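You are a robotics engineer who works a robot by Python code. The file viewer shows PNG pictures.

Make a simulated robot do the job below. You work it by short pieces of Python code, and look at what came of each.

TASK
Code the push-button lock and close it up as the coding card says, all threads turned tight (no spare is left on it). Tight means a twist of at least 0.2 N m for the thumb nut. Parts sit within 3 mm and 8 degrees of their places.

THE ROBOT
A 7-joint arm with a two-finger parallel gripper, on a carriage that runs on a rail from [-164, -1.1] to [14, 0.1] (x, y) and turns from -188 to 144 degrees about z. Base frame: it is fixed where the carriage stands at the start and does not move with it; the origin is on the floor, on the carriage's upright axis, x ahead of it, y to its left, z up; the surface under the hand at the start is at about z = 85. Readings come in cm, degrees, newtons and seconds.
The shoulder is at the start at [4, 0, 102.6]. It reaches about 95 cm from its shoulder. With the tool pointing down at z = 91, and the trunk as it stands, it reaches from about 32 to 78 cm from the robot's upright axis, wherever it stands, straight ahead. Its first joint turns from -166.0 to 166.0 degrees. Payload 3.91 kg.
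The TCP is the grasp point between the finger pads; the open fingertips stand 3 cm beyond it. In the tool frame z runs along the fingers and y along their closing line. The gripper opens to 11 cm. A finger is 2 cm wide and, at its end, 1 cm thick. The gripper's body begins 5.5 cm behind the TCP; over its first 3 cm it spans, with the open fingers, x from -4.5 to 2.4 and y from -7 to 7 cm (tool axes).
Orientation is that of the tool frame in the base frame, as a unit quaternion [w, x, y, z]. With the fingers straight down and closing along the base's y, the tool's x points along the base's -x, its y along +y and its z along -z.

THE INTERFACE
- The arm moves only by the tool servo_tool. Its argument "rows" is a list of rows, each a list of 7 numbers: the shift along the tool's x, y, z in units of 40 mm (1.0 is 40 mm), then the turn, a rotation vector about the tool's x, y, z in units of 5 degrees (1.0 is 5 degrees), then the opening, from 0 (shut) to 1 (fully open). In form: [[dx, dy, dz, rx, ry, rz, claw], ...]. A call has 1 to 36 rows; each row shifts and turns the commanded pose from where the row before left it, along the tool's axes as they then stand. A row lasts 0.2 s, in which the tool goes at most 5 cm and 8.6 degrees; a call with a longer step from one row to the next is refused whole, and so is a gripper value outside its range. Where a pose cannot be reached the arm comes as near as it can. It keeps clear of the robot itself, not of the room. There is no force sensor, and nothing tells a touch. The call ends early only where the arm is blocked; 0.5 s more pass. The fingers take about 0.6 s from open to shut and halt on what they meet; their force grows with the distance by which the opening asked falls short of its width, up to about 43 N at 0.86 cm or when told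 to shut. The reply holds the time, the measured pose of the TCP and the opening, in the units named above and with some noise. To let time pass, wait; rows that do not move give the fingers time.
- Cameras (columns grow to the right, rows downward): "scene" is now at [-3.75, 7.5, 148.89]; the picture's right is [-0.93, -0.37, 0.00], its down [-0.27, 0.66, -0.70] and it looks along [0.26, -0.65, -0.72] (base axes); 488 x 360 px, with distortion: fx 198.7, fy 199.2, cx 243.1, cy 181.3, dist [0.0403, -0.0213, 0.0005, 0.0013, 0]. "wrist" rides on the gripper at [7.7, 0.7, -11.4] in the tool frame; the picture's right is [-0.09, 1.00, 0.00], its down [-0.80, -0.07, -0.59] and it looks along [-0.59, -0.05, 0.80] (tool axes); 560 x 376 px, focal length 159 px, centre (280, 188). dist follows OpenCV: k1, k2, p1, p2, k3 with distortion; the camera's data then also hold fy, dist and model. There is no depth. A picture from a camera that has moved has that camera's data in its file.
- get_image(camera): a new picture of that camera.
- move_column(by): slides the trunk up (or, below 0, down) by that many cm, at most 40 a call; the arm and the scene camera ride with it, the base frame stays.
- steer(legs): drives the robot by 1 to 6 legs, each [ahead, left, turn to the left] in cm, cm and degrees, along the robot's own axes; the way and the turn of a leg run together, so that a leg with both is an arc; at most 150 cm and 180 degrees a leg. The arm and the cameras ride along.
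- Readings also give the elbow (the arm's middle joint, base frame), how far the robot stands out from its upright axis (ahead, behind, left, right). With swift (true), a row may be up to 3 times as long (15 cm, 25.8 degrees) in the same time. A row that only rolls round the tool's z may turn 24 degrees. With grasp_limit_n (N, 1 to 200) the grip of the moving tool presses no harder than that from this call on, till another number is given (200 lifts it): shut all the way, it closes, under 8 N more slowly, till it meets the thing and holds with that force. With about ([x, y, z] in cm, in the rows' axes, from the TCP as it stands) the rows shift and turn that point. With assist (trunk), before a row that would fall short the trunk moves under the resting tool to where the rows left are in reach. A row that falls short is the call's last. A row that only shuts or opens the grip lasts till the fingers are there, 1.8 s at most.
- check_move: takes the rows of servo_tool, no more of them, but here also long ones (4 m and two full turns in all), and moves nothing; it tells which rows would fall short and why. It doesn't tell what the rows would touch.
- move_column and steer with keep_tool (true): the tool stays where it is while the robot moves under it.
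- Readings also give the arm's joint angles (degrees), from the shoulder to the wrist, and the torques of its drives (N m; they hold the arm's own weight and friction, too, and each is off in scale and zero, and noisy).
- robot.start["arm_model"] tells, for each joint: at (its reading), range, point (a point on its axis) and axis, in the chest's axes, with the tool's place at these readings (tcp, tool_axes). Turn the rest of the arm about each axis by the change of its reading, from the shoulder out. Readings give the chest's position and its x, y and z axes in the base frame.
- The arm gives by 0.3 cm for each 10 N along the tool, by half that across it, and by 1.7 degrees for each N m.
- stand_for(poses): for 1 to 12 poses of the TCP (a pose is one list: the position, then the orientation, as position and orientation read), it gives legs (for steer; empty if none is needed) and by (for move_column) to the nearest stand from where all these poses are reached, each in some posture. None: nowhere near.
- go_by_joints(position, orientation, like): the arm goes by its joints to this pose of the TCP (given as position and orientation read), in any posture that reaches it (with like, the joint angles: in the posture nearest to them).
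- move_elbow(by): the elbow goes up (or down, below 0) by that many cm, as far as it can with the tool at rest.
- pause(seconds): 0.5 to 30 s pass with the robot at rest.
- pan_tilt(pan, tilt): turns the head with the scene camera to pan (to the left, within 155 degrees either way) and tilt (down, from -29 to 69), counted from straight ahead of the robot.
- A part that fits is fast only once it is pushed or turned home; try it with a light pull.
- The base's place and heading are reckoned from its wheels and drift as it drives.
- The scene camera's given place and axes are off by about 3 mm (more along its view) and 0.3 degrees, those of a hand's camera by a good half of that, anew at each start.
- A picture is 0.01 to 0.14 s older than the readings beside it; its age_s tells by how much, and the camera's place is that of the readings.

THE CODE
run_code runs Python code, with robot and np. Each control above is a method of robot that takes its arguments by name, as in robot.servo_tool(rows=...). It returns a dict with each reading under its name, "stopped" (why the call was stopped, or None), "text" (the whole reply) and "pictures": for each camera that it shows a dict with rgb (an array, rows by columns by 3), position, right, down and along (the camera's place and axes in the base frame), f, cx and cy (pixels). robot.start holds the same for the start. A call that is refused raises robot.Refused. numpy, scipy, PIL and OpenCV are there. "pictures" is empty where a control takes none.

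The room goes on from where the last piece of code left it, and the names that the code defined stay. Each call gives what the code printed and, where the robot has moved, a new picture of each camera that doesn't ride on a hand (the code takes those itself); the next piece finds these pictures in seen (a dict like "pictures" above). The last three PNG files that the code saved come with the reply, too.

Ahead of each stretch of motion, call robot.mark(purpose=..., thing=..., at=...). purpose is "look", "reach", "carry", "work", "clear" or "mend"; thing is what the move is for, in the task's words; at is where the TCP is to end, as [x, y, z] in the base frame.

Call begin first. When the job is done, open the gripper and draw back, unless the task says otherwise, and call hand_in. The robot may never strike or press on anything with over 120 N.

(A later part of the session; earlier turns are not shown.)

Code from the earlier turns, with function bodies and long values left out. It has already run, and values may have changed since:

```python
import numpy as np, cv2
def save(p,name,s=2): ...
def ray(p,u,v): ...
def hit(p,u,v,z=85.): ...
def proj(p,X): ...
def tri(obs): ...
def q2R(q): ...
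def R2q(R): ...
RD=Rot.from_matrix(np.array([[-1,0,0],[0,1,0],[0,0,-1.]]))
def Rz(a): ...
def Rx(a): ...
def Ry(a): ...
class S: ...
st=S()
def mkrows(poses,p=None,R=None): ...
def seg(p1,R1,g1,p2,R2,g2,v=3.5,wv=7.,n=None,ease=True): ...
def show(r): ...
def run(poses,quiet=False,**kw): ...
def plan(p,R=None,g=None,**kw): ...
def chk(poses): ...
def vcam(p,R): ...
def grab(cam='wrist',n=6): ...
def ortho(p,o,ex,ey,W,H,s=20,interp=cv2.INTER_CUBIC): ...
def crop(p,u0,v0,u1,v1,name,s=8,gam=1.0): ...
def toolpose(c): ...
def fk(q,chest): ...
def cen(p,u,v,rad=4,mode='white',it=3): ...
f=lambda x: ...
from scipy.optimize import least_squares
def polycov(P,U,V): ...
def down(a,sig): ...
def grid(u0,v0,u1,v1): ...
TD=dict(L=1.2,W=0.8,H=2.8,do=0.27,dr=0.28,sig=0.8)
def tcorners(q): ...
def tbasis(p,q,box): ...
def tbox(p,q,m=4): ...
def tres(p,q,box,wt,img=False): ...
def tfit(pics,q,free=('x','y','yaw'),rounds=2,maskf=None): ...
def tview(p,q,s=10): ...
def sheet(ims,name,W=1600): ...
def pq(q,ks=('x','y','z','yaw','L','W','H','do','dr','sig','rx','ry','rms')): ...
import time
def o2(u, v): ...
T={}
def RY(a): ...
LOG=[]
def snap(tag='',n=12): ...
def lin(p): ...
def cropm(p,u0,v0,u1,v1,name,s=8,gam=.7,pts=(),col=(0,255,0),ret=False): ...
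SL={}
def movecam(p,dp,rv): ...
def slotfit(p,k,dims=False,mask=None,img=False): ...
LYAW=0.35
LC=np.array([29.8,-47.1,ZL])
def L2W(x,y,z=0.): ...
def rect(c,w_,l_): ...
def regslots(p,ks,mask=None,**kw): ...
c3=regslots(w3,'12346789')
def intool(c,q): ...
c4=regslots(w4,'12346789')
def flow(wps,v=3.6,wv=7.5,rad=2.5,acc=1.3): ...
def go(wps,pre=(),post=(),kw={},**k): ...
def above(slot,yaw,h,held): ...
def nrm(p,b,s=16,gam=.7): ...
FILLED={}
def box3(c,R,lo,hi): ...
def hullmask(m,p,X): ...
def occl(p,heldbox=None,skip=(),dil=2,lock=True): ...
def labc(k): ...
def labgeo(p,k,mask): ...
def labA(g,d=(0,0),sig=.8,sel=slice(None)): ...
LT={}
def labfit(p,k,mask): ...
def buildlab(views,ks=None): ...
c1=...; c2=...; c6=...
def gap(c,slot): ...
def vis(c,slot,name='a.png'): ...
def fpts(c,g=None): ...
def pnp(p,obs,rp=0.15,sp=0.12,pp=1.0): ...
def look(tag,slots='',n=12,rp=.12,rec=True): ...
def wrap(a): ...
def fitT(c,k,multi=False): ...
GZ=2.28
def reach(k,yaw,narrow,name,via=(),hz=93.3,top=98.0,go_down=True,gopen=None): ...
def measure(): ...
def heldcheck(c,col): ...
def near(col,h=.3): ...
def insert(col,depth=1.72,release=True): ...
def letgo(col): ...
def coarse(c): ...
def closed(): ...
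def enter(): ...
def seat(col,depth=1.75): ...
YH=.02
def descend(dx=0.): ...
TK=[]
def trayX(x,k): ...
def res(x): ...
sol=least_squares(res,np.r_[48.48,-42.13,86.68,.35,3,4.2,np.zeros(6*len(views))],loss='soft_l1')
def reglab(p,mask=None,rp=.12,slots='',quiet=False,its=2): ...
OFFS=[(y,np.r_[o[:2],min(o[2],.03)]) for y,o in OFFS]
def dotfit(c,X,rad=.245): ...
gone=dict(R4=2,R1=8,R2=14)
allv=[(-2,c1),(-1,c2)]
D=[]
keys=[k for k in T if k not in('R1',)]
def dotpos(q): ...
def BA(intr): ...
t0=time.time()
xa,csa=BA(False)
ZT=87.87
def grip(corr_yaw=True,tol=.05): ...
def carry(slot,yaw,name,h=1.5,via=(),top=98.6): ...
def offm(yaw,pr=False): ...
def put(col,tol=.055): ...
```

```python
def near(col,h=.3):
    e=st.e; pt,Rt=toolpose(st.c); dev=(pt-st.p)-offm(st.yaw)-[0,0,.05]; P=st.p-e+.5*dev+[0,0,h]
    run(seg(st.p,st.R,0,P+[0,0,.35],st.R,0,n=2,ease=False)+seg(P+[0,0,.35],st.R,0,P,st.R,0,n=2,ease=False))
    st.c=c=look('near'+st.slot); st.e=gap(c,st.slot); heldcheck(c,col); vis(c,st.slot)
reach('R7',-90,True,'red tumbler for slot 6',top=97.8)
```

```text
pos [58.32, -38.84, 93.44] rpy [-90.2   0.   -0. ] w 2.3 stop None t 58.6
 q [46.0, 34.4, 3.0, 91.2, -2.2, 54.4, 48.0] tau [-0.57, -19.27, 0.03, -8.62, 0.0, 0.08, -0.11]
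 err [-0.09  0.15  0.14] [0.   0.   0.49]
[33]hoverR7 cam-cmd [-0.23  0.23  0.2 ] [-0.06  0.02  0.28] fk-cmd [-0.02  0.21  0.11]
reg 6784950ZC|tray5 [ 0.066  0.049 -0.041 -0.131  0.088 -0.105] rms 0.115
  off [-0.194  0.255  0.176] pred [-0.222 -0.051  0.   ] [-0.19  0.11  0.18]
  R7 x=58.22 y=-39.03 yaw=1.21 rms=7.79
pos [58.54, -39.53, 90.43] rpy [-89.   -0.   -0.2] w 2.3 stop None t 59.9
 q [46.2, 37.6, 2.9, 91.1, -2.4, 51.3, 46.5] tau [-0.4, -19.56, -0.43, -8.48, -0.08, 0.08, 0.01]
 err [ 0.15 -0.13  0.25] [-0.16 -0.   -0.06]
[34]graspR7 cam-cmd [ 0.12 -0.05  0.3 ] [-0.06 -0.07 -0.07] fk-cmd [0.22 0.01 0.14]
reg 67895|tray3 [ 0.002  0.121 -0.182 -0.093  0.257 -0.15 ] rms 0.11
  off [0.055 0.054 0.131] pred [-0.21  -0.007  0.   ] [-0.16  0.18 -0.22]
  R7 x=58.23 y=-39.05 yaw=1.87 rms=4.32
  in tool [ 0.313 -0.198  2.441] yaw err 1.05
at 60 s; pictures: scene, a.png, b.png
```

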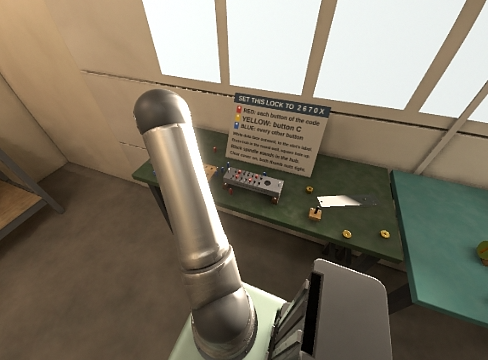

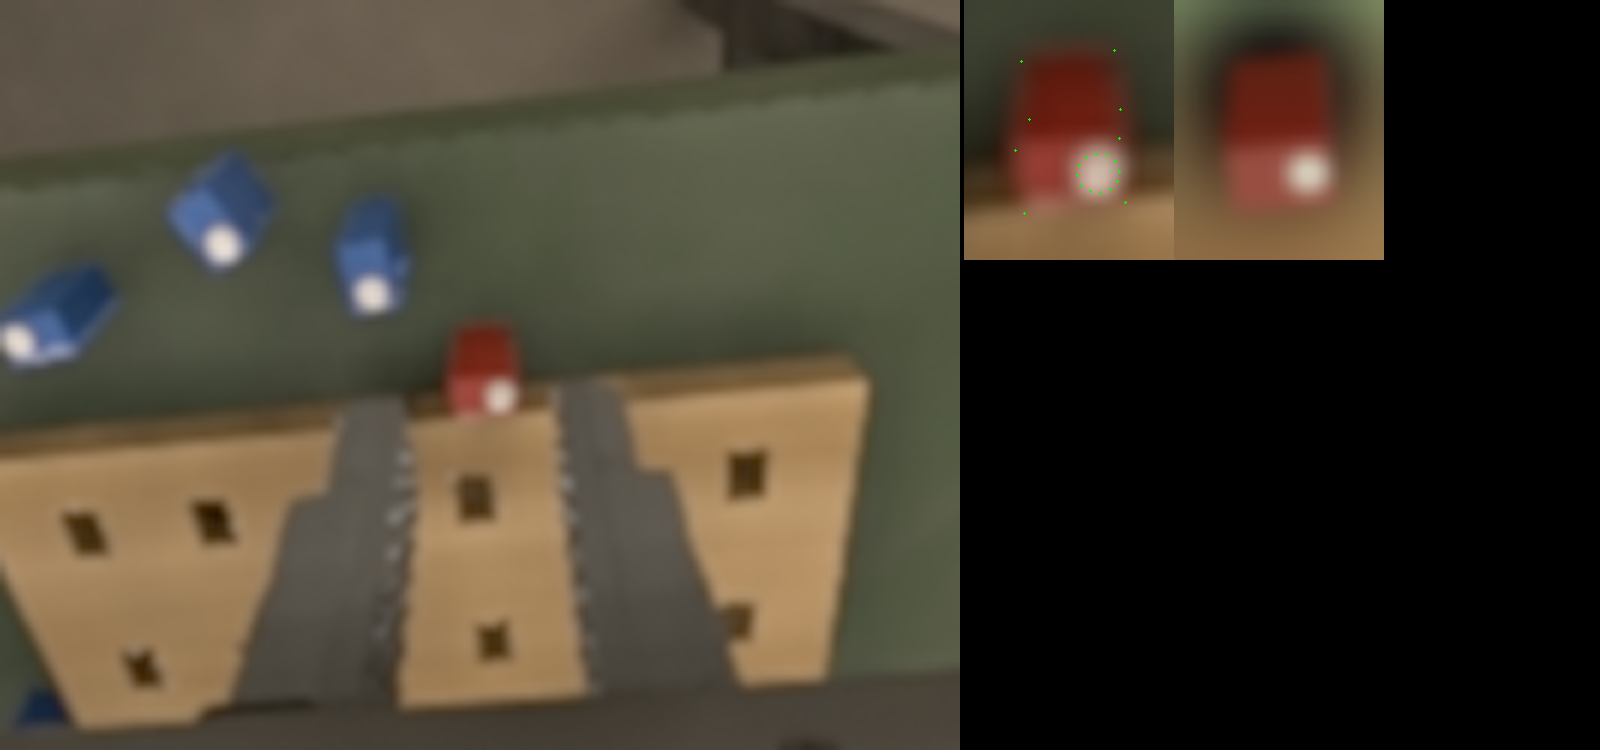

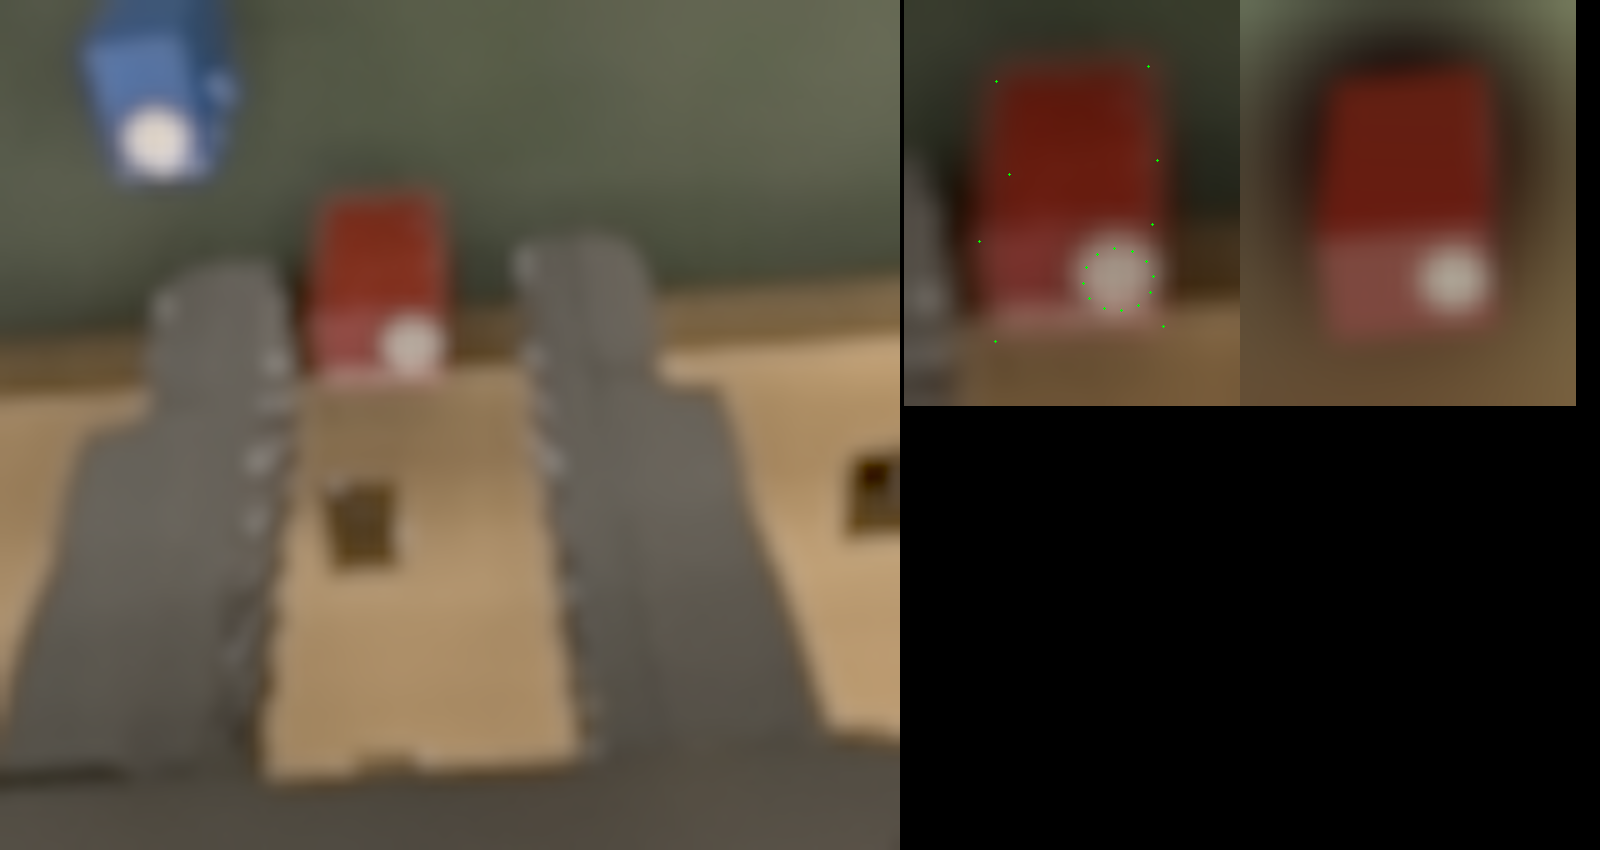

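```python
def poolyaw(k,pr=True):
    ys=[];ws=[];out=[]
    vs=[c1,c2,c3,c4,c6]+[c for c in LOG[4:] if c.get('reg') or 'obs' in c]
    last=None
    for c in vs:
        X=np.array([T[k]['x'],T[k]['y'],ZT]); d=X-c['position']
        if d@c['along']<4 or np.linalg.norm(d)>30: continue
        if last is not None and np.linalg.norm(c['position']-last)<.8: continue
        q0={**T[k],**TD,'z':ZT}; top,bot,*_=tcorners(q0); A=proj(c,np.r_[top,bot])
        if A.min()<4 or A[:,0].max()>555 or A[:,1].max()>370: continue
        m=occl(c,c.get('heldbox'),dil=1); mm=np.zeros(m.shape,np.uint8); hullmask(mm,c,box3(L2W(0,0),Rz(LYAW),(-14.7,-3.6,-3),(9.4,3.6,0))); m[mm>0]=0
        if m[A[:,1].astype(int),A[:,0].astype(int)].min()==0: continue
        last=c['position']; q=tfit([lin(c)],q0,maskf=lambda p:m); P=proj(c,top); ar=cv2.contourArea(P.astype(np.float32))
        I=lin(c)['f32']; lvl=I[int(P.mean(0)[1]),int(P.mean(0)[0])].max()
        ys.append(q['yaw']); ws.append(ar**1.5/(q['rms']/lvl+.05)); out.append((round(q['yaw'],1),int(ar),round(q['rms']/lvl,2)))
    ys=np.array(ys);ws=np.array(ws); o=np.argsort(ys); med=ys[o][np.searchsorted(np.cumsum(ws[o]),ws.sum()/2)]; s_=np.abs(ys-med)<2.5; y=np.average(ys[s_],weights=ws[s_])
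    if pr: print(k,round(y,2),[tuple(float(a) for a in o_) for o_ in out])
    return y
t0=time.time(); PY={k:poolyaw(k) for k in('R7','Y','B1','B2','B3','B4','B5','B6','B7','B8')}; print(time.time()-t0)
```

```text
R7 0.42 [(-0.9, 113.0, 0.09), (1.2, 65.0, 0.08), (1.9, 89.0, 0.09)]
Y 138.05 [(138.1, 205.0, 0.03), (137.1, 53.0, 0.02), (137.7, 86.0, 0.02), (137.6, 148.0, 0.02), (138.1, 170.0, 0.02), (138.2, 190.0, 0.02), (137.6, 225.0, 0.02), (137.2, 143.0, 0.02), (138.2, 163.0, 0.02), (138.2, 215.0, 0.02), (139.7, 74.0, 0.02), (139.5, 108.0, 0.02)]
B1 -16.65 [(-17.5, 27.0, 0.03), (-16.0, 30.0, 0.02), (-16.6, 33.0, 0.03)]
B2 -78.71 [(-79.6, 30.0, 0.02), (-80.3, 33.0, 0.02), (-78.1, 36.0, 0.03), (-80.6, 35.0, 0.02), (-77.4, 38.0, 0.02), (-75.8, 26.0, 0.02)]
B3 -99.75 [(-99.6, 40.0, 0.02), (-100.4, 45.0, 0.03), (-99.3, 51.0, 0.03), (-99.8, 34.0, 0.02), (-99.1, 36.0, 0.02), (-100.4, 41.0, 0.02)]
B4 -30.93 [(-31.0, 43.0, 0.06), (-30.7, 36.0, 0.14), (-30.3, 52.0, 0.16), (-30.5, 60.0, 0.16), (-32.4, 70.0, 0.17), (-58.5, 58.0, 0.15), (-57.0, 65.0, 0.15), (12.4, 45.0, 0.19), (13.0, 49.0, 0.2), (10.8, 52.0, 0.22), (14.5, 56.0, 0.17), (-31.6, 45.0, 0.15), (-30.8, 48.0, 0.19), (-29.5, 55.0, 0.18)]
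B5 67.39 [(69.3, 109.0, 0.05), (67.3, 44.0, 0.02), (68.1, 116.0, 0.04), (67.8, 146.0, 0.04), (67.3, 188.0, 0.05), (67.0, 136.0, 0.05), (67.3, 160.0, 0.08), (66.5, 203.0, 0.09), (67.5, 99.0, 0.05), (66.2, 111.0, 0.07), (66.2, 121.0, 0.08), (66.6, 138.0, 0.1), (67.9, 96.0, 0.03), (67.9, 107.0, 0.03), (67.8, 134.0, 0.05), (70.8, 53.0, 0.03), (72.6, 71.0, 0.04)]
B6 186.31 [(186.8, 111.0, 0.02), (183.8, 43.0, 0.02), (186.8, 143.0, 0.02), (186.5, 164.0, 0.02), (185.5, 183.0, 0.01), (186.3, 139.0, 0.02), (186.3, 158.0, 0.02), (186.4, 208.0, 0.02), (181.5, 73.0, 0.03), (183.3, 104.0, 0.04)]
B7 -61.59 [(-62.0, 90.0, 0.04), (-61.4, 132.0, 0.05)]
B8 -86.5 [(-87.4, 180.0, 0.14), (-87.0, 83.0, 0.06), (-85.2, 119.0, 0.06)]
31.765271425247192
at 60 s; pictures: none, as the robot has not moved
```

```python
for k in PY: T[k]['yaw']=PY[k]
def fitT(c,k,multi=False):
    cl=lin(c); m=occl(c,dil=1,lock=False); q0={**T[k],**TD,'z':ZT}
    q=tfit([cl],q0,maskf=lambda p:m,rounds=3); y=q['yaw']
    if k in PY:
        PY[k]+=(.15 if multi else .3)*np.clip(y-PY[k],-3,3); q=tfit([cl],{**q,'yaw':PY[k]},('x','y'),maskf=lambda p:m,rounds=1)
    print(' ',k,pq(q,('x','y','yaw','rms')),'raw yaw %.1f'%y); return q
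def reach(k,yaw,narrow,name,via=(),hz=93.3,top=98.0,go_down=True,gopen=None,dx=0.):
    st.k=k; st.narrow=narrow; st.dy=round(wrap(yaw-T[k]['yaw'])/90)*90; yaw=yaw+wrap(T[k]['yaw']+st.dy-yaw)
    st.go=gopen or (.215 if narrow else .19); X=np.array([T[k]['x'],T[k]['y'],0])-offm(yaw)-RY(yaw).apply([.12+dx,YH,0])
    robot.mark(purpose='reach',thing=name,at=[X[0],X[1],ZT+GZ])
    go([(*st.p[:2],st.p[2]+1.6,st.yaw,st.g),(*st.p[:2],top,st.yaw+np.clip(yaw-st.yaw,-8,8),st.g),*via,(*X[:2],top,yaw-np.clip(yaw-st.yaw,-8,8),st.go),(*X[:2],hz,yaw,st.go)],rad=3,acc=1.1,post=[st.go])
    c=look('hover'+k,rec=False); T[k]=q=fitT(c,k,True); st.c=c
    sheet([cropm(c,200,90,360,215,'',6,.7,ret=True),tview(c,q,10)],'a.png')
    if go_down: descend(dx)
def descend(dx=0.):
    c=st.c; k=st.k; q=T[k]; pt,Rt=toolpose(c); cy=(Rt*RD.inv()).as_euler('zyx',degrees=True)[0]
    yaw=st.yaw+wrap(q['yaw']+st.dy-.5*(cy+wrap(st.yaw-cy)+cy)); off=.5*(pt-st.p-offm(st.yaw))+offm(yaw)
    P=np.array([q['x'],q['y'],ZT])-RY(yaw).apply([.12+dx,YH,GZ])-off
    go([(*P[:2],st.p[2]-1.0,yaw,st.go),(*P,yaw,st.go)],v=2,acc=.8)
    measure()
def grip(corr_yaw=True,tol=.06):
    dy=st.d[1]-YH; da=st.dyaw if (corr_yaw and abs(st.dyaw)>(1 if st.narrow else 2)) else 0; dz=st.d[2]-GZ
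    if abs(dy)>tol or da or abs(dz)>.15:
        P=st.p+st.R.apply([0,dy*.85,dz*.8 if abs(dz)>.08 else 0]); st.yaw+=da; run([(P,RY(st.yaw),st.g)]*2,quiet=True); measure()
    run([(st.p,st.R,0.)],grasp_limit_n=15)
    st.held=st.d.copy(); st.held[1]=YH+(st.d[1]-YH)*.7; st.hs=np.array([.4,.6,0]) if st.narrow else np.array([.6,.4,0]); st.hyaw=st.dyaw if st.narrow else 0
OFFS=OFFS[:-2]
st.dyaw=0; grip(); closed()
carry('6',0,'red tumbler to slot 6',via=[(41,-42.5,100.3,-15,0)],top=99.8); heldcheck(st.c,'R')
```

```text
[35]graspR7 cam-cmd [ 0.13 -0.01  0.21] [-0.16 -0.02 -0.07] fk-cmd [0.27 0.04 0.15]
reg 67895|tray3 [ 0.034  0.132 -0.062 -0.069  0.151 -0.176] rms 0.081
  off [0.107 0.106 0.159] pred [-0.214 -0.054  0.   ] [-0.23  0.13 -0.25]
  R7 x=58.24 y=-39.05 yaw=1.08 rms=4.74 raw yaw 2.6
  in tool [ 0.259 -0.066  2.339] yaw err 0.29
pos [58.42, -39.45, 90.24] rpy [-89.   -0.1  -0.2] w 1.13 stop None t 61.6
 q [46.2, 37.5, 2.8, 91.5, -2.4, 50.9, 46.5] tau [-0.27, -19.37, -0.26, -8.81, -0.11, 0.16, -0.06]
 err [ 0.21 -0.04  0.19] [-0.24 -0.08 -0.06]
[36]closed cam-cmd [ 0.13 -0.    0.2 ] [-0.15 -0.   -0.07] fk-cmd [0.27 0.04 0.15]
reg 67895| [-0.046  0.115 -0.064 -0.003  0.103 -0.086] rms 0.085
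  off [0.048 0.111 0.136] pred [-0.164 -0.029  0.   ] [-0.15  0.1  -0.15]
  held z 2.318 was 2.339
pos [35.68, -45.7, 97.54] rpy [0.2 0.1 0.2] w 1.12 stop None t 65.4
 q [81.3, 23.0, 15.5, 103.9, -7.4, 54.2, -62.9] tau [-0.35, -16.14, -0.16, -9.16, -0.13, 0.15, -0.02]
 err [0.09 0.05 0.11] [0.23 0.11 0.17]
[37]hover6 cam-cmd [-0.05 -0.04 -0.04] [0.23 0.22 0.14] fk-cmd [ 0.12 -0.    0.09]
reg 27384950XZ| [ 0.089  0.187  0.036 -0.04  -0.065 -0.17 ] rms 0.068
  off [0.047 0.114 0.005] pred [0.157 0.13  0.   ] [ 0.2   0.15 -0.03]
  foot-slot [-0.124  0.001  1.505]
  held px: du 0.42 width 11.89 (model 11.34) dv -0.64 [  7.  11.  49. 131. 199. 226. 240. 254. 264. 268.]
at 65 s; pictures: scene, c.png, a.png, b.png
```

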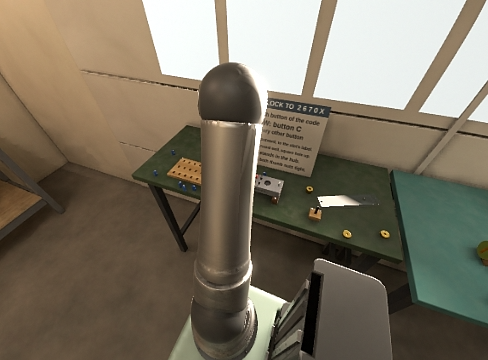

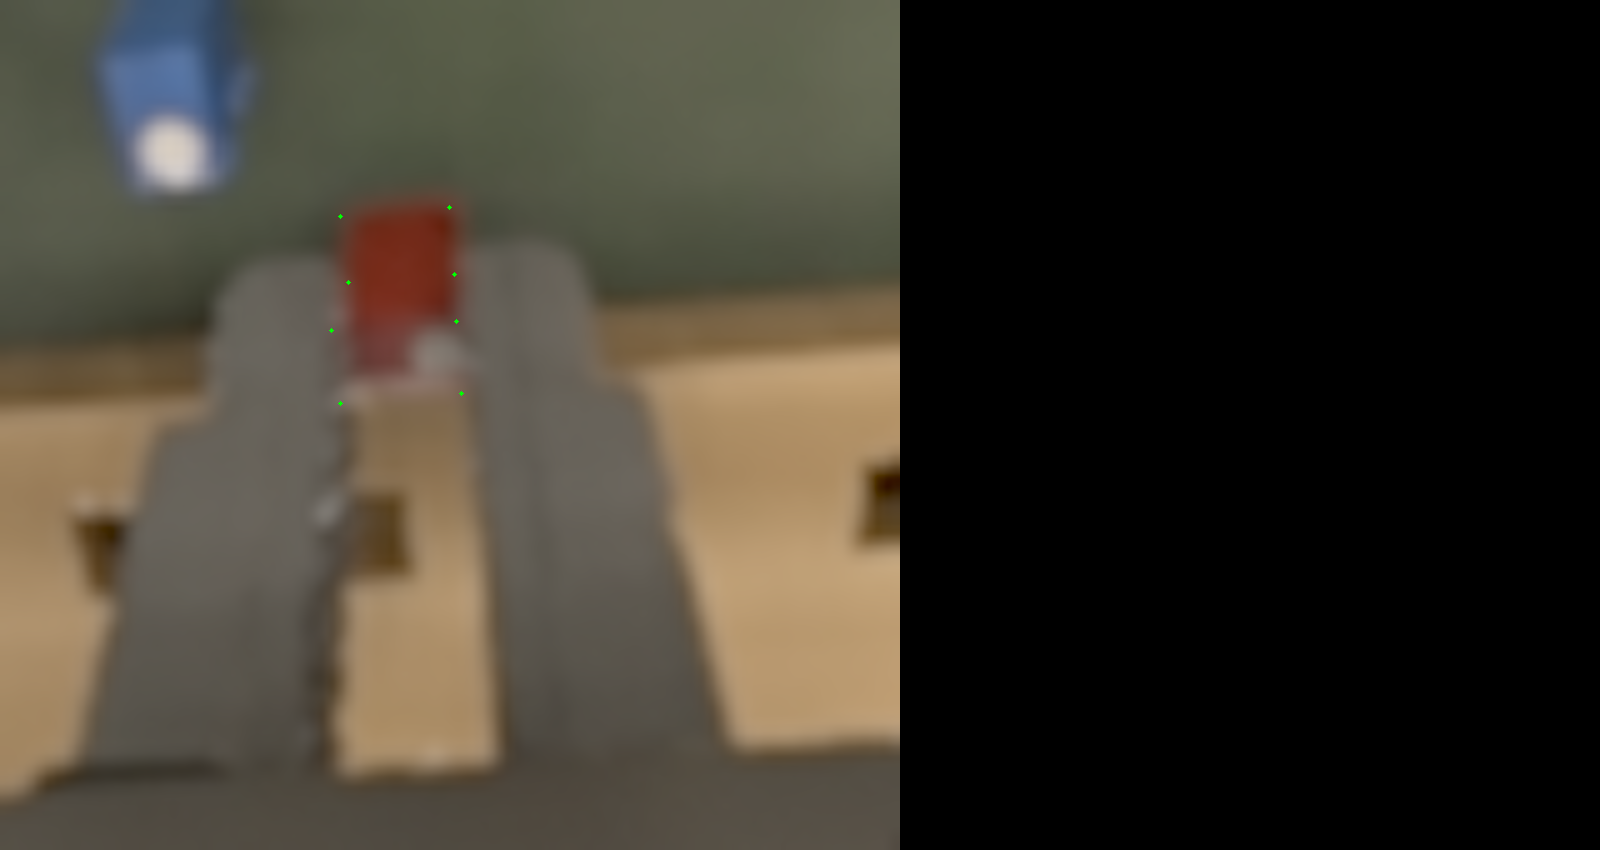

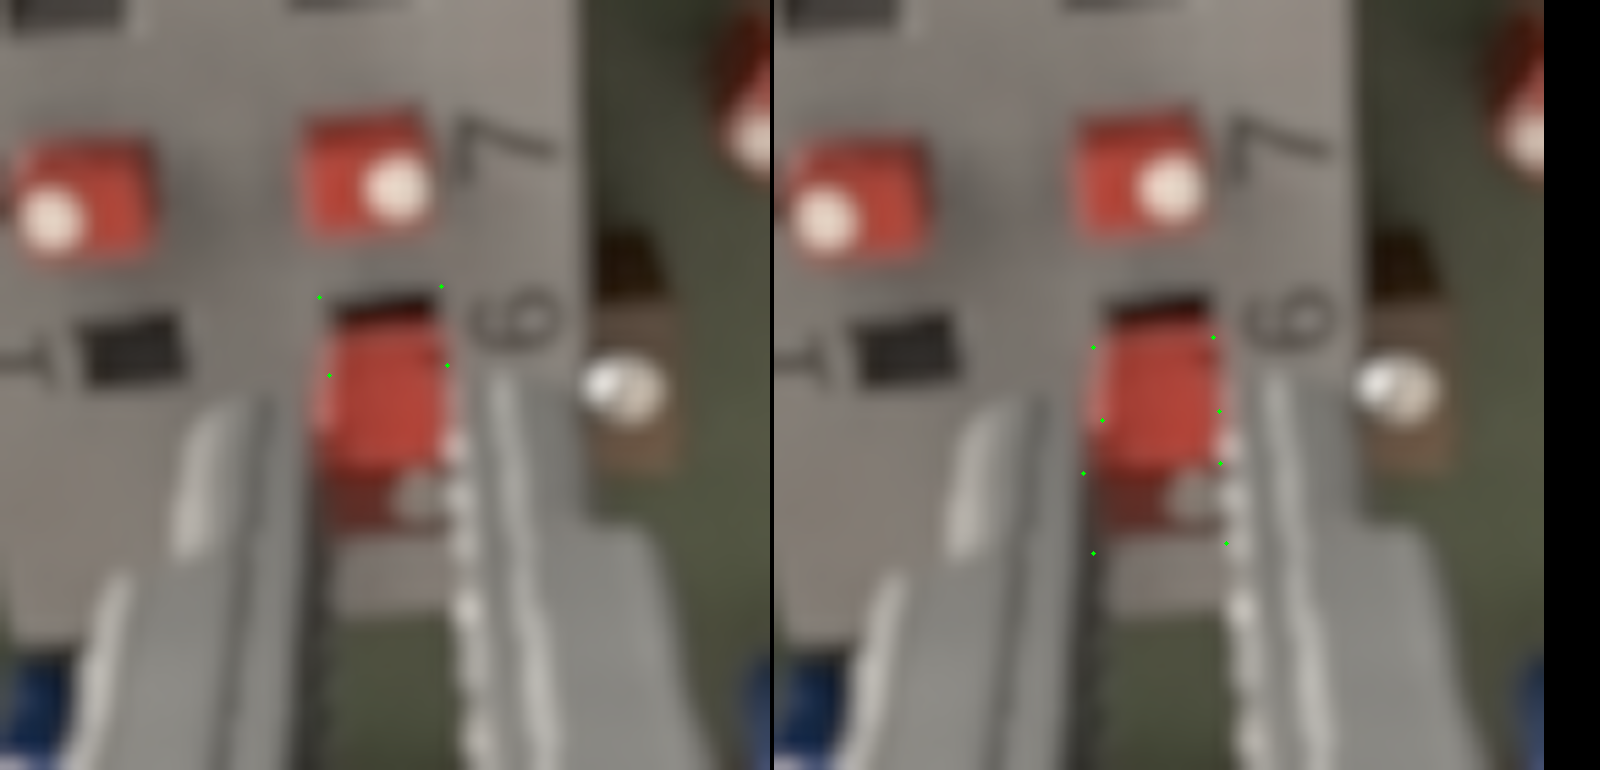

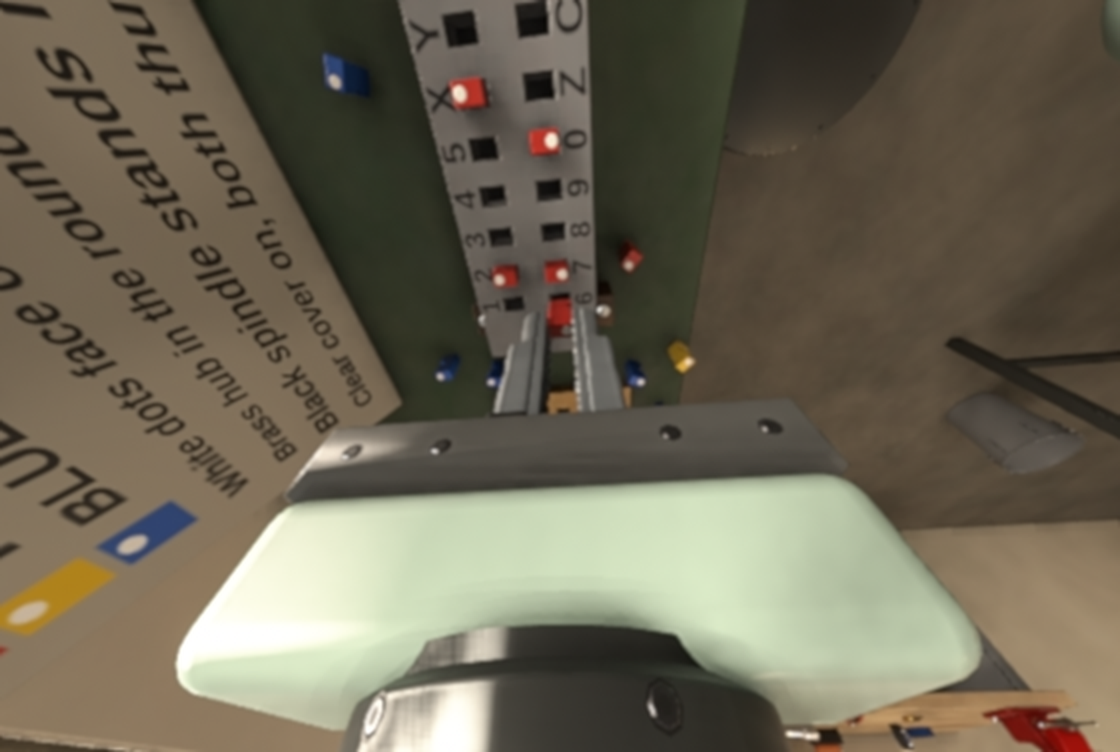

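```python
def seat(col,depth=1.68):
    e=st.e.copy(); P=st.p-[e[0]*.6,e[1]*.6,0]; z0=st.p[2]-e[2]
    run([(np.r_[P[:2],z0+z],st.R,0) for z in(-.8,-1.35,-depth)])
    st.c=c=look('in'+st.slot,rec=False); st.e=gap(c,st.slot); vis(c,st.slot,'b.png')
    if abs(st.e[2]+depth)<.2: letgo(col)
    else: print('NOT RELEASED')
PROT=1.0
st.held[0]+=.023; st.held[1]=-.005; put('R')
```

```text
foot-slot [-0.147  0.037  1.506]
pos [35.7, -45.9, 96.36] rpy [0.1 0.  0.1] w 1.12 stop None t 66.4
 q [80.9, 24.0, 15.2, 104.3, -7.7, 52.8, -62.5] tau [-0.7, -15.31, 0.51, -8.65, -0.12, 0.09, -0.08]
 err [-0.   -0.1   0.11] [0.11 0.   0.06]
[38]near6 cam-cmd [-0.03 -0.11  0.13] [0.09 0.18 0.05] fk-cmd [ 0.15 -0.05  0.19]
reg 127384950XZ| [ 0.087  0.203  0.04  -0.056 -0.138 -0.171] rms 0.072
  off [0.084 0.058 0.193] pred [0.118 0.124 0.   ] [ 0.03  0.04 -0.12]
  foot-slot [ 0.011 -0.075  0.515]
  held px: du -0.21 width 10.96 (model 11.36) dv -0.32 [  8.  11.  19.  39.  96. 157. 187. 198. 205. 211.]
[39]near6 cam-cmd [-0.04 -0.03  0.17] [0.22 0.02 0.07] fk-cmd [ 0.15 -0.03  0.11]
reg 17384950XZ| [ 0.088  0.148 -0.073 -0.07  -0.074 -0.179] rms 0.064
  off [0.064 0.077 0.108] pred [0.109 0.106 0.   ] [ 0.15 -0.06 -0.11]
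  foot-slot [-0.009  0.014  0.114]
pos [35.84, -45.78, 95.57] rpy [ 0.1 -0.  -0.1] w 1.12 stop None t 68.2
 q [80.6, 24.4, 15.0, 105.2, -8.0, 51.3, -62.2] tau [-0.46, -14.85, 0.38, -7.15, 0.02, 0.81, -0.05]
 err [ 0.14 -0.03  0.1 ] [-0.11 -0.    0.06]
[40]enter6 cam-cmd [0.11 0.06 0.06] [-0.16  0.1   0.1 ] fk-cmd [0.21 0.06 0.14]
reg 17384950XZ| [ 0.015  0.11   0.096 -0.053 -0.083 -0.176] rms 0.071
  off [0.139 0.132 0.166] pred [0.109 0.106 0.   ] [-0.22  0.01 -0.08]
  foot-slot [ 0.068  0.026 -0.292]
pos [35.85, -45.71, 94.13] rpy [ 0.3 -0.2  0.1] w 1.12 stop None t 69.0
 q [81.8, 25.9, 16.4, 105.7, -9.2, 49.7, -61.3] tau [0.82, -15.1, -0.71, -8.05, -0.4, 0.46, -0.1]
 err [0.19 0.05 0.05] [ 0.11 -0.23  0.29]
[41]in6 cam-cmd [ 0.14 -0.06  0.18] [0.06 0.02 0.13] fk-cmd [ 0.23 -0.02  0.12]
reg 27384950XZ| [-0.002  0.202 -0.022 -0.063 -0.112 -0.159] rms 0.087
  off [0.163 0.109 0.177] pred [0.109 0.106 0.   ] [ 0.   -0.09 -0.03]
  foot-slot [ 0.059  0.006 -1.669]
[42]rel6 cam-cmd [-0.04  0.06 -0.05] [0.11 0.02 0.22] fk-cmd [ 0.05  0.03 -0.04]
reg 127384950XZ|tray0 [ 0.04   0.124  0.025 -0.036 -0.206 -0.228] rms 0.08
  off [0.034 0.148 0.007] pred [0.109 0.106 0.   ] [ 0.07 -0.18 -0.01]
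  seated top - slot [-0.027  0.01 ] 1.97
at 69 s; pictures: scene, a.png, b.png, c.png
```

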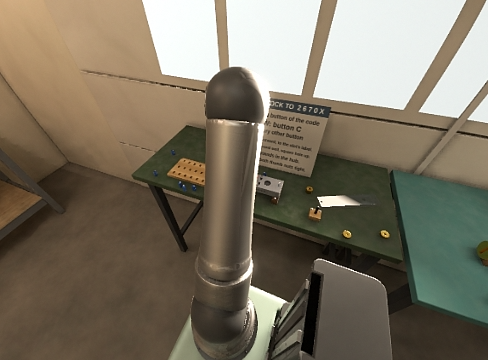

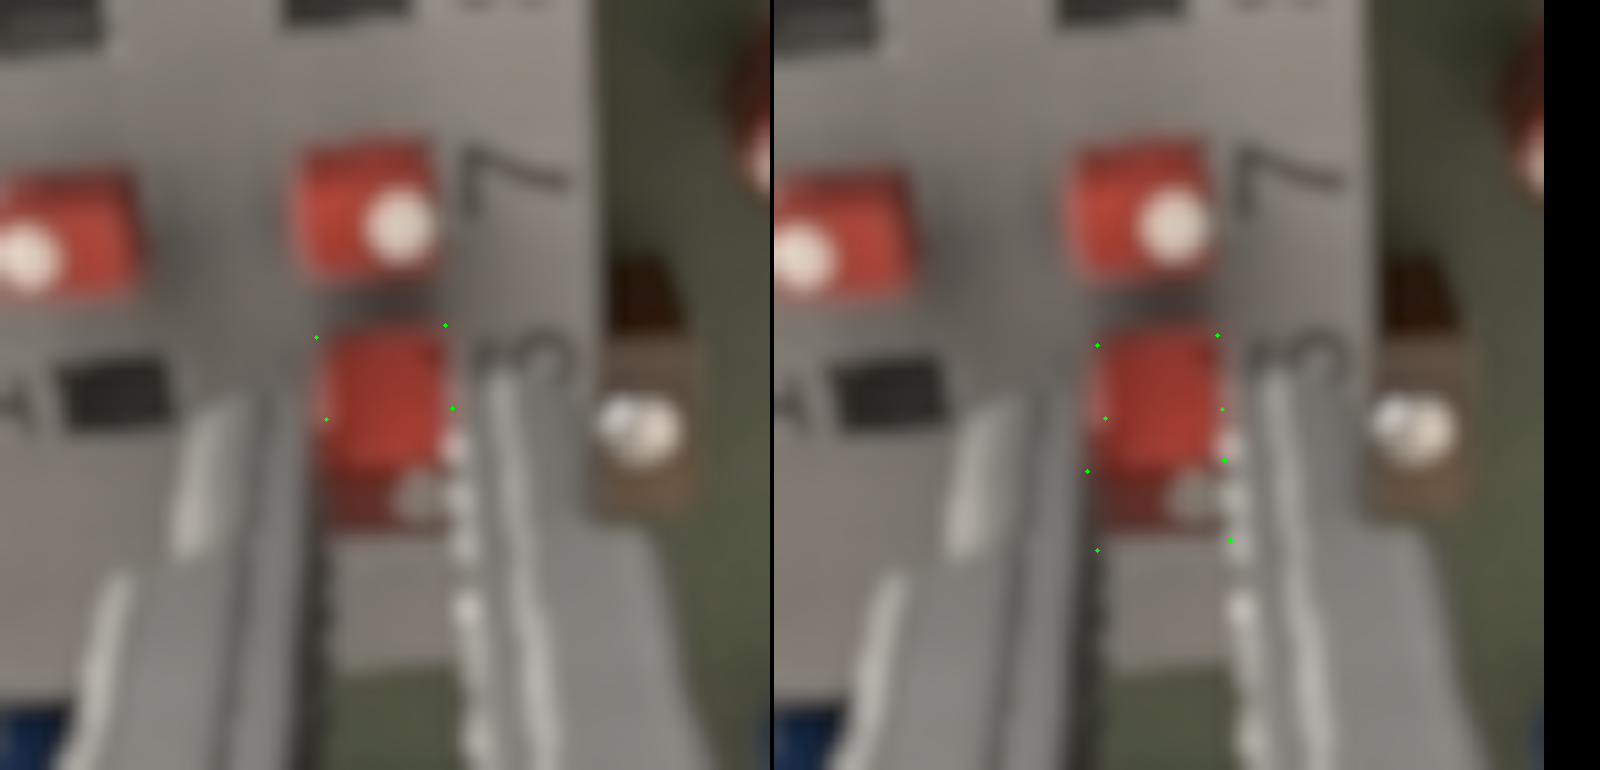

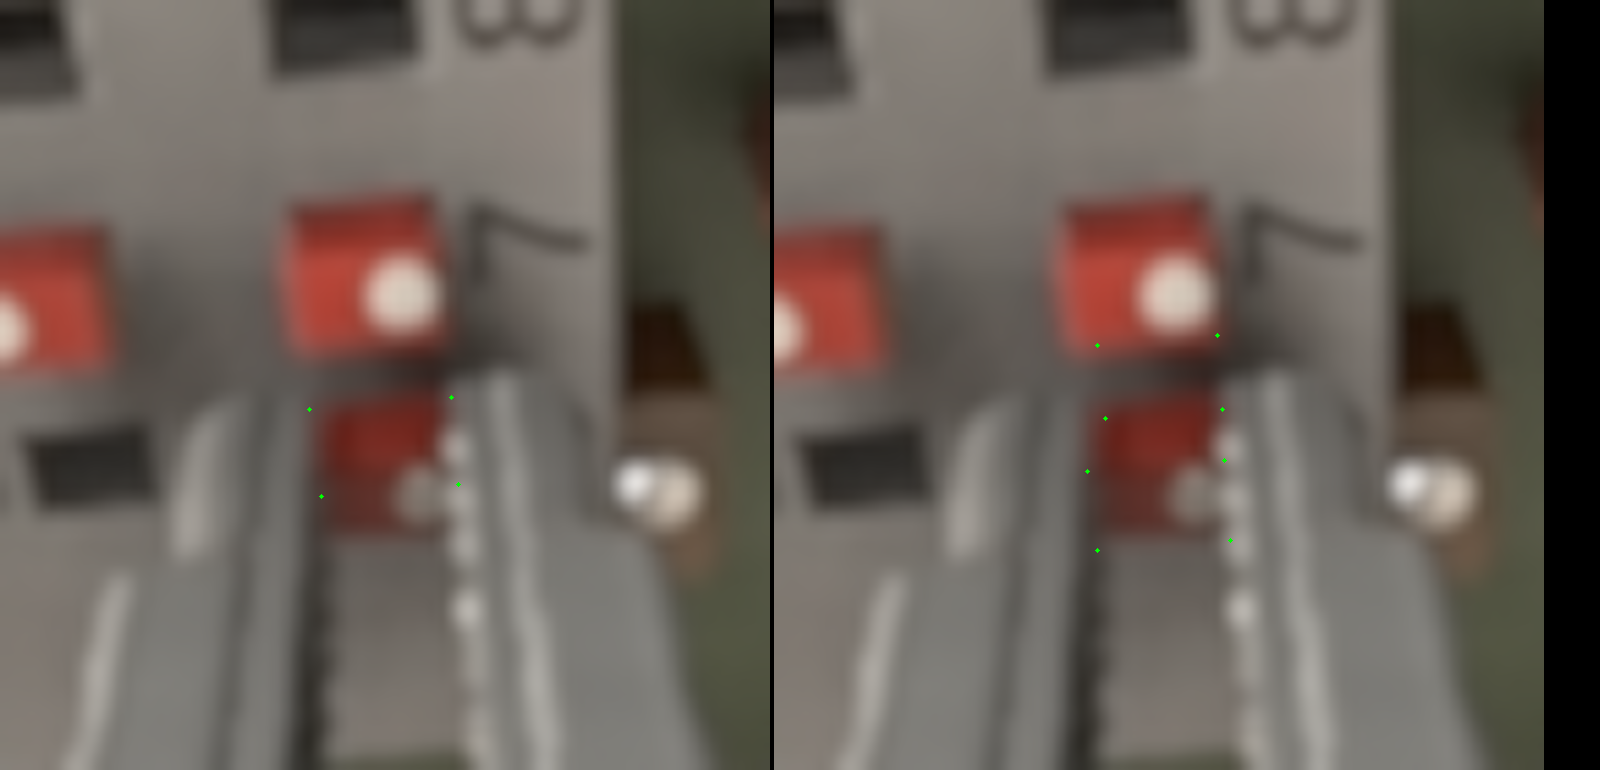

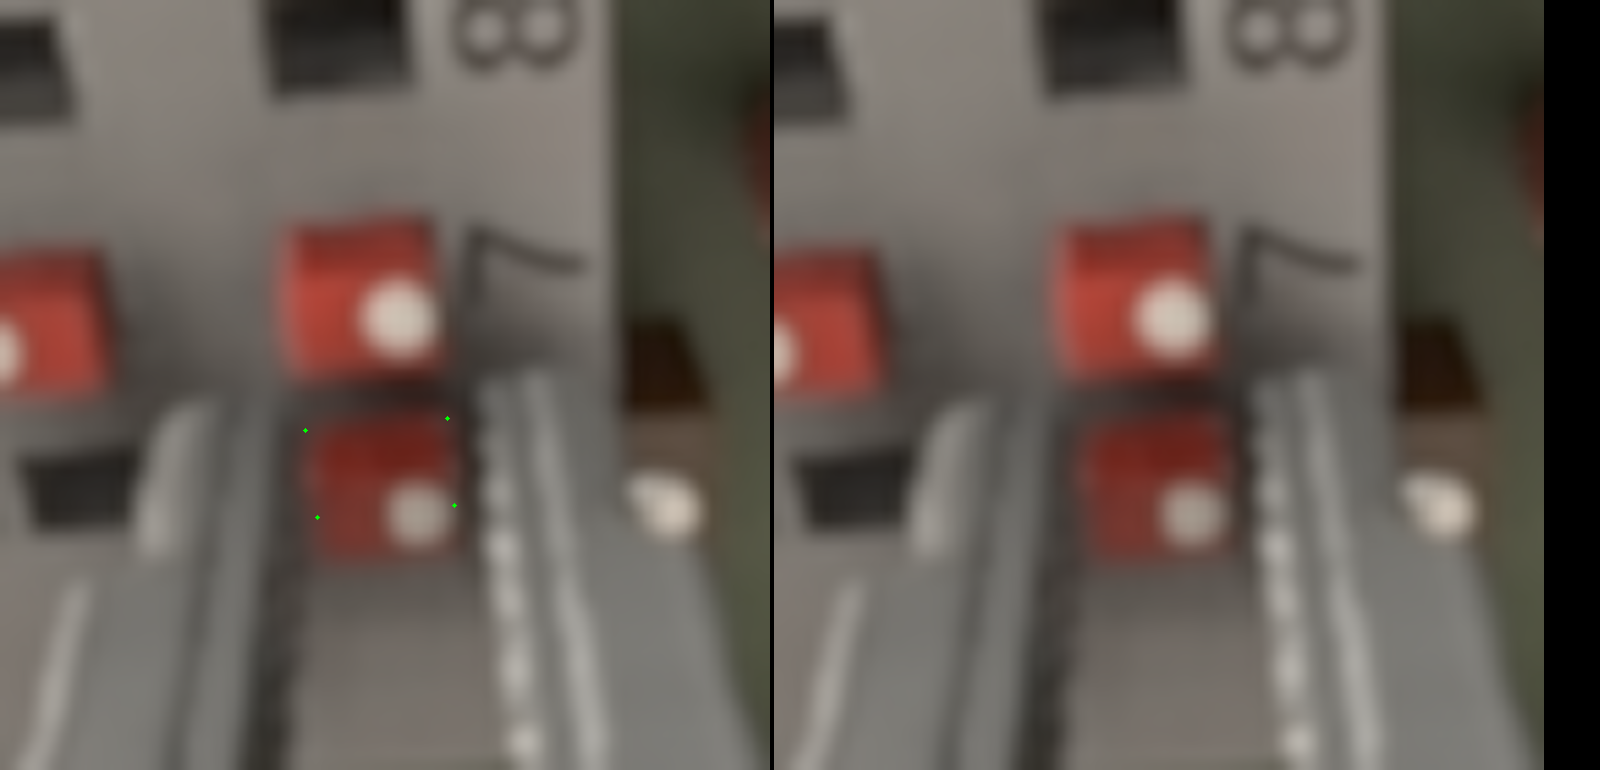

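```python
reach('Y',-42,False,'yellow tumbler for slot C',top=98.8)
```

```text
pos [43.22, -36.21, 93.53] rpy [-41.9  -0.3   0. ] w 2.23 stop None t 72.1
 q [64.5, 20.0, 10.9, 115.8, -5.2, 44.6, -8.7] tau [0.09, -13.84, 0.14, -7.8, -0.05, 0.17, -0.17]
 err [0.05 0.08 0.23] [ 0.02 -0.25  0.01]
[43]hoverY cam-cmd [0.12 0.03 0.28] [ 0.03 -0.08  0.06] fk-cmd [0.13 0.02 0.22]
reg 167890Z|tray0 [-0.156  0.039 -0.084 -0.004 -0.062 -0.19 ] rms 0.075
  off [-0.047  0.053  0.206] pred [ 0.006 -0.015  0.   ] [ 0.03 -0.14 -0.13]
  Y x=43.06 y=-36.23 yaw=137.97 rms=7.35 raw yaw 137.6
pos [43.18, -36.32, 90.24] rpy [-41.9  -0.1   0.1] w 2.25 stop None t 73.7
 q [65.3, 23.6, 11.9, 117.3, -7.3, 39.9, -6.9] tau [-0.26, -14.75, 0.5, -7.53, -0.01, 0.19, -0.11]
 err [0.03 0.02 0.19] [ 0.07 -0.15  0.02]
[44]graspY cam-cmd [0.01 0.03 0.13] [ 0.11 -0.01 -0.02] fk-cmd [0.07 0.14 0.07]
too few 6|tray0
  Y x=43.08 y=-36.35 yaw=138.16 rms=2.69 raw yaw 138.6
  in tool [ 0.064 -0.052  2.177] yaw err 0.14
at 74 s; pictures: scene, a.png, b.png
```

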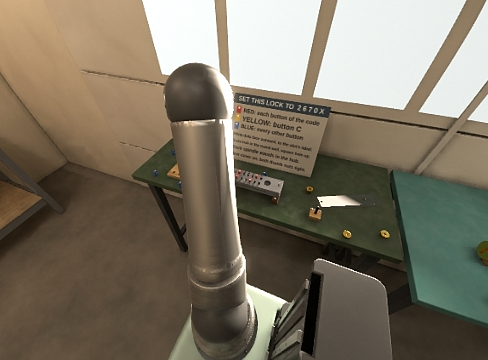

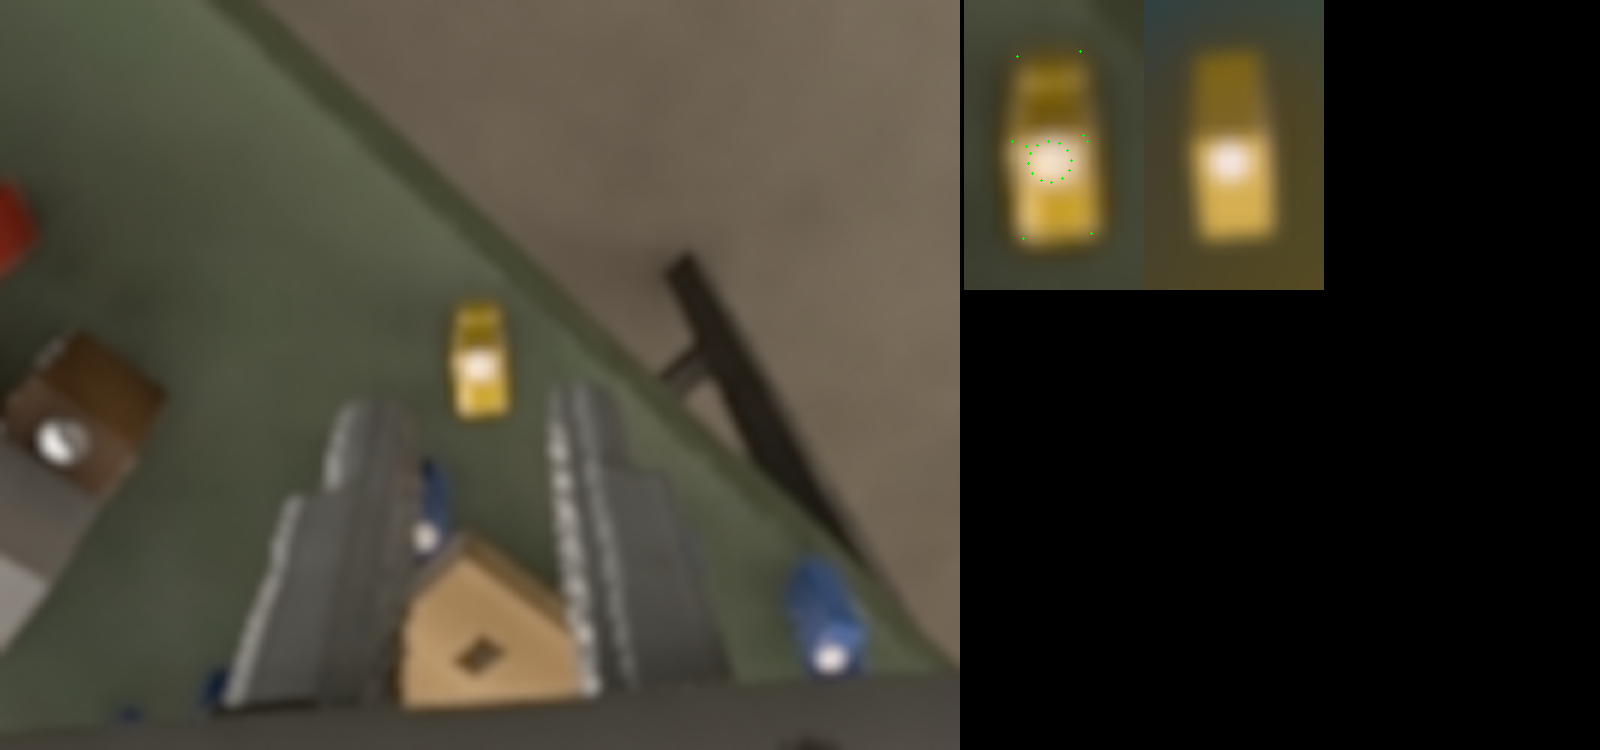

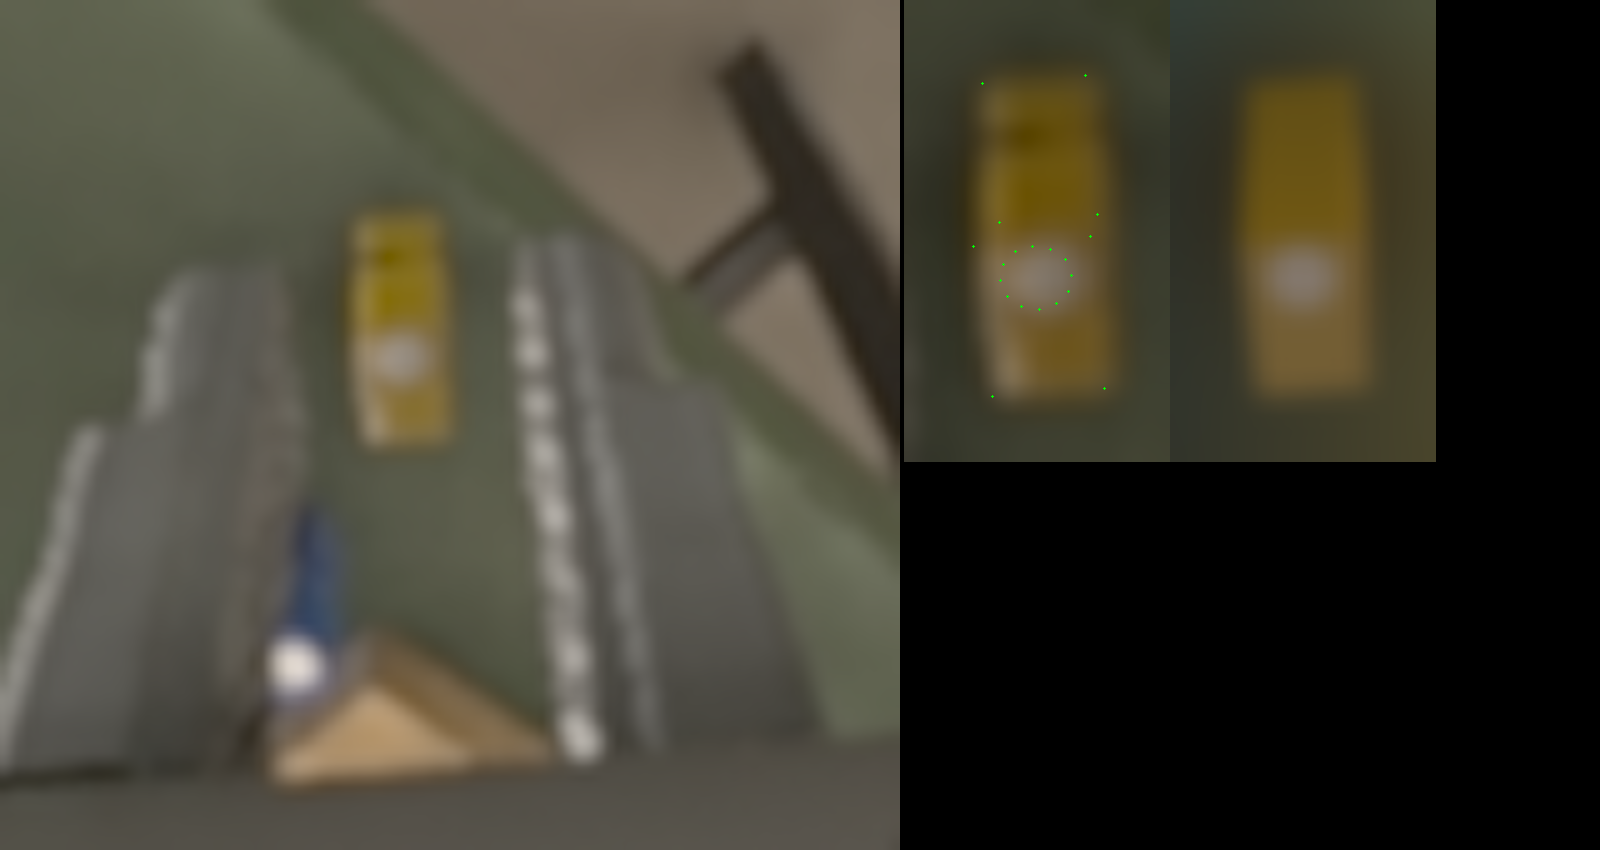

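```python
def dev3(c):
    r=c['read']; cp=c['cmd'][0]; raw=c.get('raw')
    return .5*(np.array(r['position'])-cp)+.5*(fk(r['joint angles'],[14,0.1,102.55])[0]-cp)
def cyaw(c): return (c['cmd'][1]*RD.inv()).as_euler('zyx',degrees=True)[0]
def calib():
    global CAL
    A=[];b=[];z=[]
    for c in LOG[4:]+[c3,c4,c6]:
        if len(c.get('obs',[]))>=5:
            o=toolpose(c)[0]-c['cmd'][0]-dev3(c); M=c['cmd'][1].as_matrix()[:2,:2]; A.append(np.c_[np.eye(2),M]); b.append(o[:2]); z.append(o[2])
    A=np.vstack(A);b=np.concatenate(b); x=np.linalg.lstsq(A,b,rcond=None)[0]; CAL=np.r_[x,np.mean(z)]; print('cal',CAL,'sd',(A@x-b).reshape(-1,2).std(0),np.std(z),len(z))
calib()
def prior(c): return c['cmd'][0]+dev3(c)*[.9,.9,.9]+np.r_[CAL[:2]+c['cmd'][1].as_matrix()[:2,:2]@CAL[2:4],CAL[4]]
def look(tag,slots='',n=12,rp=.12,rec=True):
    c=snap(tag,n); c['filled']=dict(FILLED); c['prior']=prior(c)
    if st.held is not None: c['heldbox']=(st.held-st.hs,st.held+st.hs+[0,0,st.hh])
    c2_=reglab(c,slots=slots,rp=rp,its=3)
    if c2_ is None or len(c2_['obs'])<3:
        c['position']=c['position']+(c['prior']-toolpose(c)[0]); c['mask']=occl(c,c.get('heldbox')); c['reg']=False; print('  prior off',(c['prior']-st.p).round(3)); return c
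    LOG[-1]=c2_; pt,Rt=toolpose(c2_); print('  off',(pt-st.p).round(3),'prior',(c['prior']-st.p).round(3),np.degrees((Rt*st.R.inv()).as_rotvec()).round(2)); c2_['reg']=True
    if rec: OFFS.append((st.yaw,pt-st.p))
    return c2_
c=st.c; c['position']=c['position']+prior(c)-toolpose(c)[0]; q=fitT(c,'Y'); st.d=intool(c,q)[0]; print(st.d)
def fixheld(col,g=.8):
    du,dv=heldcheck(st.c,col); st.held[0]-=g*np.clip(dv+.1,-1,1)/8.7; st.held[1]+=.6*np.clip(du-(.1 if st.narrow else .3),-1,1)/9.5; print('  held',st.held)
grip(tol=.08); closed()
carry('C',-90,'yellow tumbler to slot C',top=98.6); fixheld('Y')
```

```text
cal [-0.202  0.221 -0.193 -0.09   0.01 ] sd [0.061 0.047] 0.045956908829253115 35
  Y x=43.04 y=-36.29 yaw=138.29 rms=2.71 raw yaw 138.6
[-0.006 -0.059  2.306]
pos [43.18, -36.32, 90.24] rpy [-41.9  -0.1   0.1] w 0.73 stop None t 75.1
 q [65.3, 23.6, 11.9, 117.3, -7.3, 39.9, -6.9] tau [-0.48, -14.62, -0.45, -7.65, -0.09, 0.11, -0.09]
 err [0.03 0.02 0.19] [ 0.07 -0.15  0.02]
[45]closed cam-cmd [0.   0.03 0.13] [ 0.13 -0.01 -0.02] fk-cmd [0.07 0.14 0.07]
too few 6|tray0
  prior off [-0.075  0.098  0.129]
  held z 2.306 was 2.306
pos [24.63, -45.82, 97.5] rpy [-89.4   0.2   0.1] w 0.73 stop None t 77.9
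 q [80.3, 18.9, -1.7, 109.4, 0.4, 51.8, 7.1] tau [-0.66, -14.12, -0.86, -8.56, -0.13, 0.14, -0.11]
 err [ 0.33 -0.12  0.09] [0.08 0.24 0.3 ]
[46]hoverC cam-cmd [ 0.23 -0.08  0.23] [0.14 0.19 0.27] fk-cmd [ 0.3  -0.17  0.02]
reg 16738490ZC| [-0.252 -0.059 -0.189 -0.075  0.014 -0.154] rms 0.048
  off [-0.049 -0.152  0.048] prior [-0.008 -0.103  0.062] [0.07 0.21 0.12]
  foot-slot [ 0.105 -0.117  1.548]
  held px: du 0.07 width 7.82 (model 7.55) dv 0.03 [ 1.  1.  2.  6. 24. 52. 63. 62. 63. 64.]
  held [-0.019 -0.05   2.306]
at 78 s; pictures: scene, c.png, a.png, b.png
```

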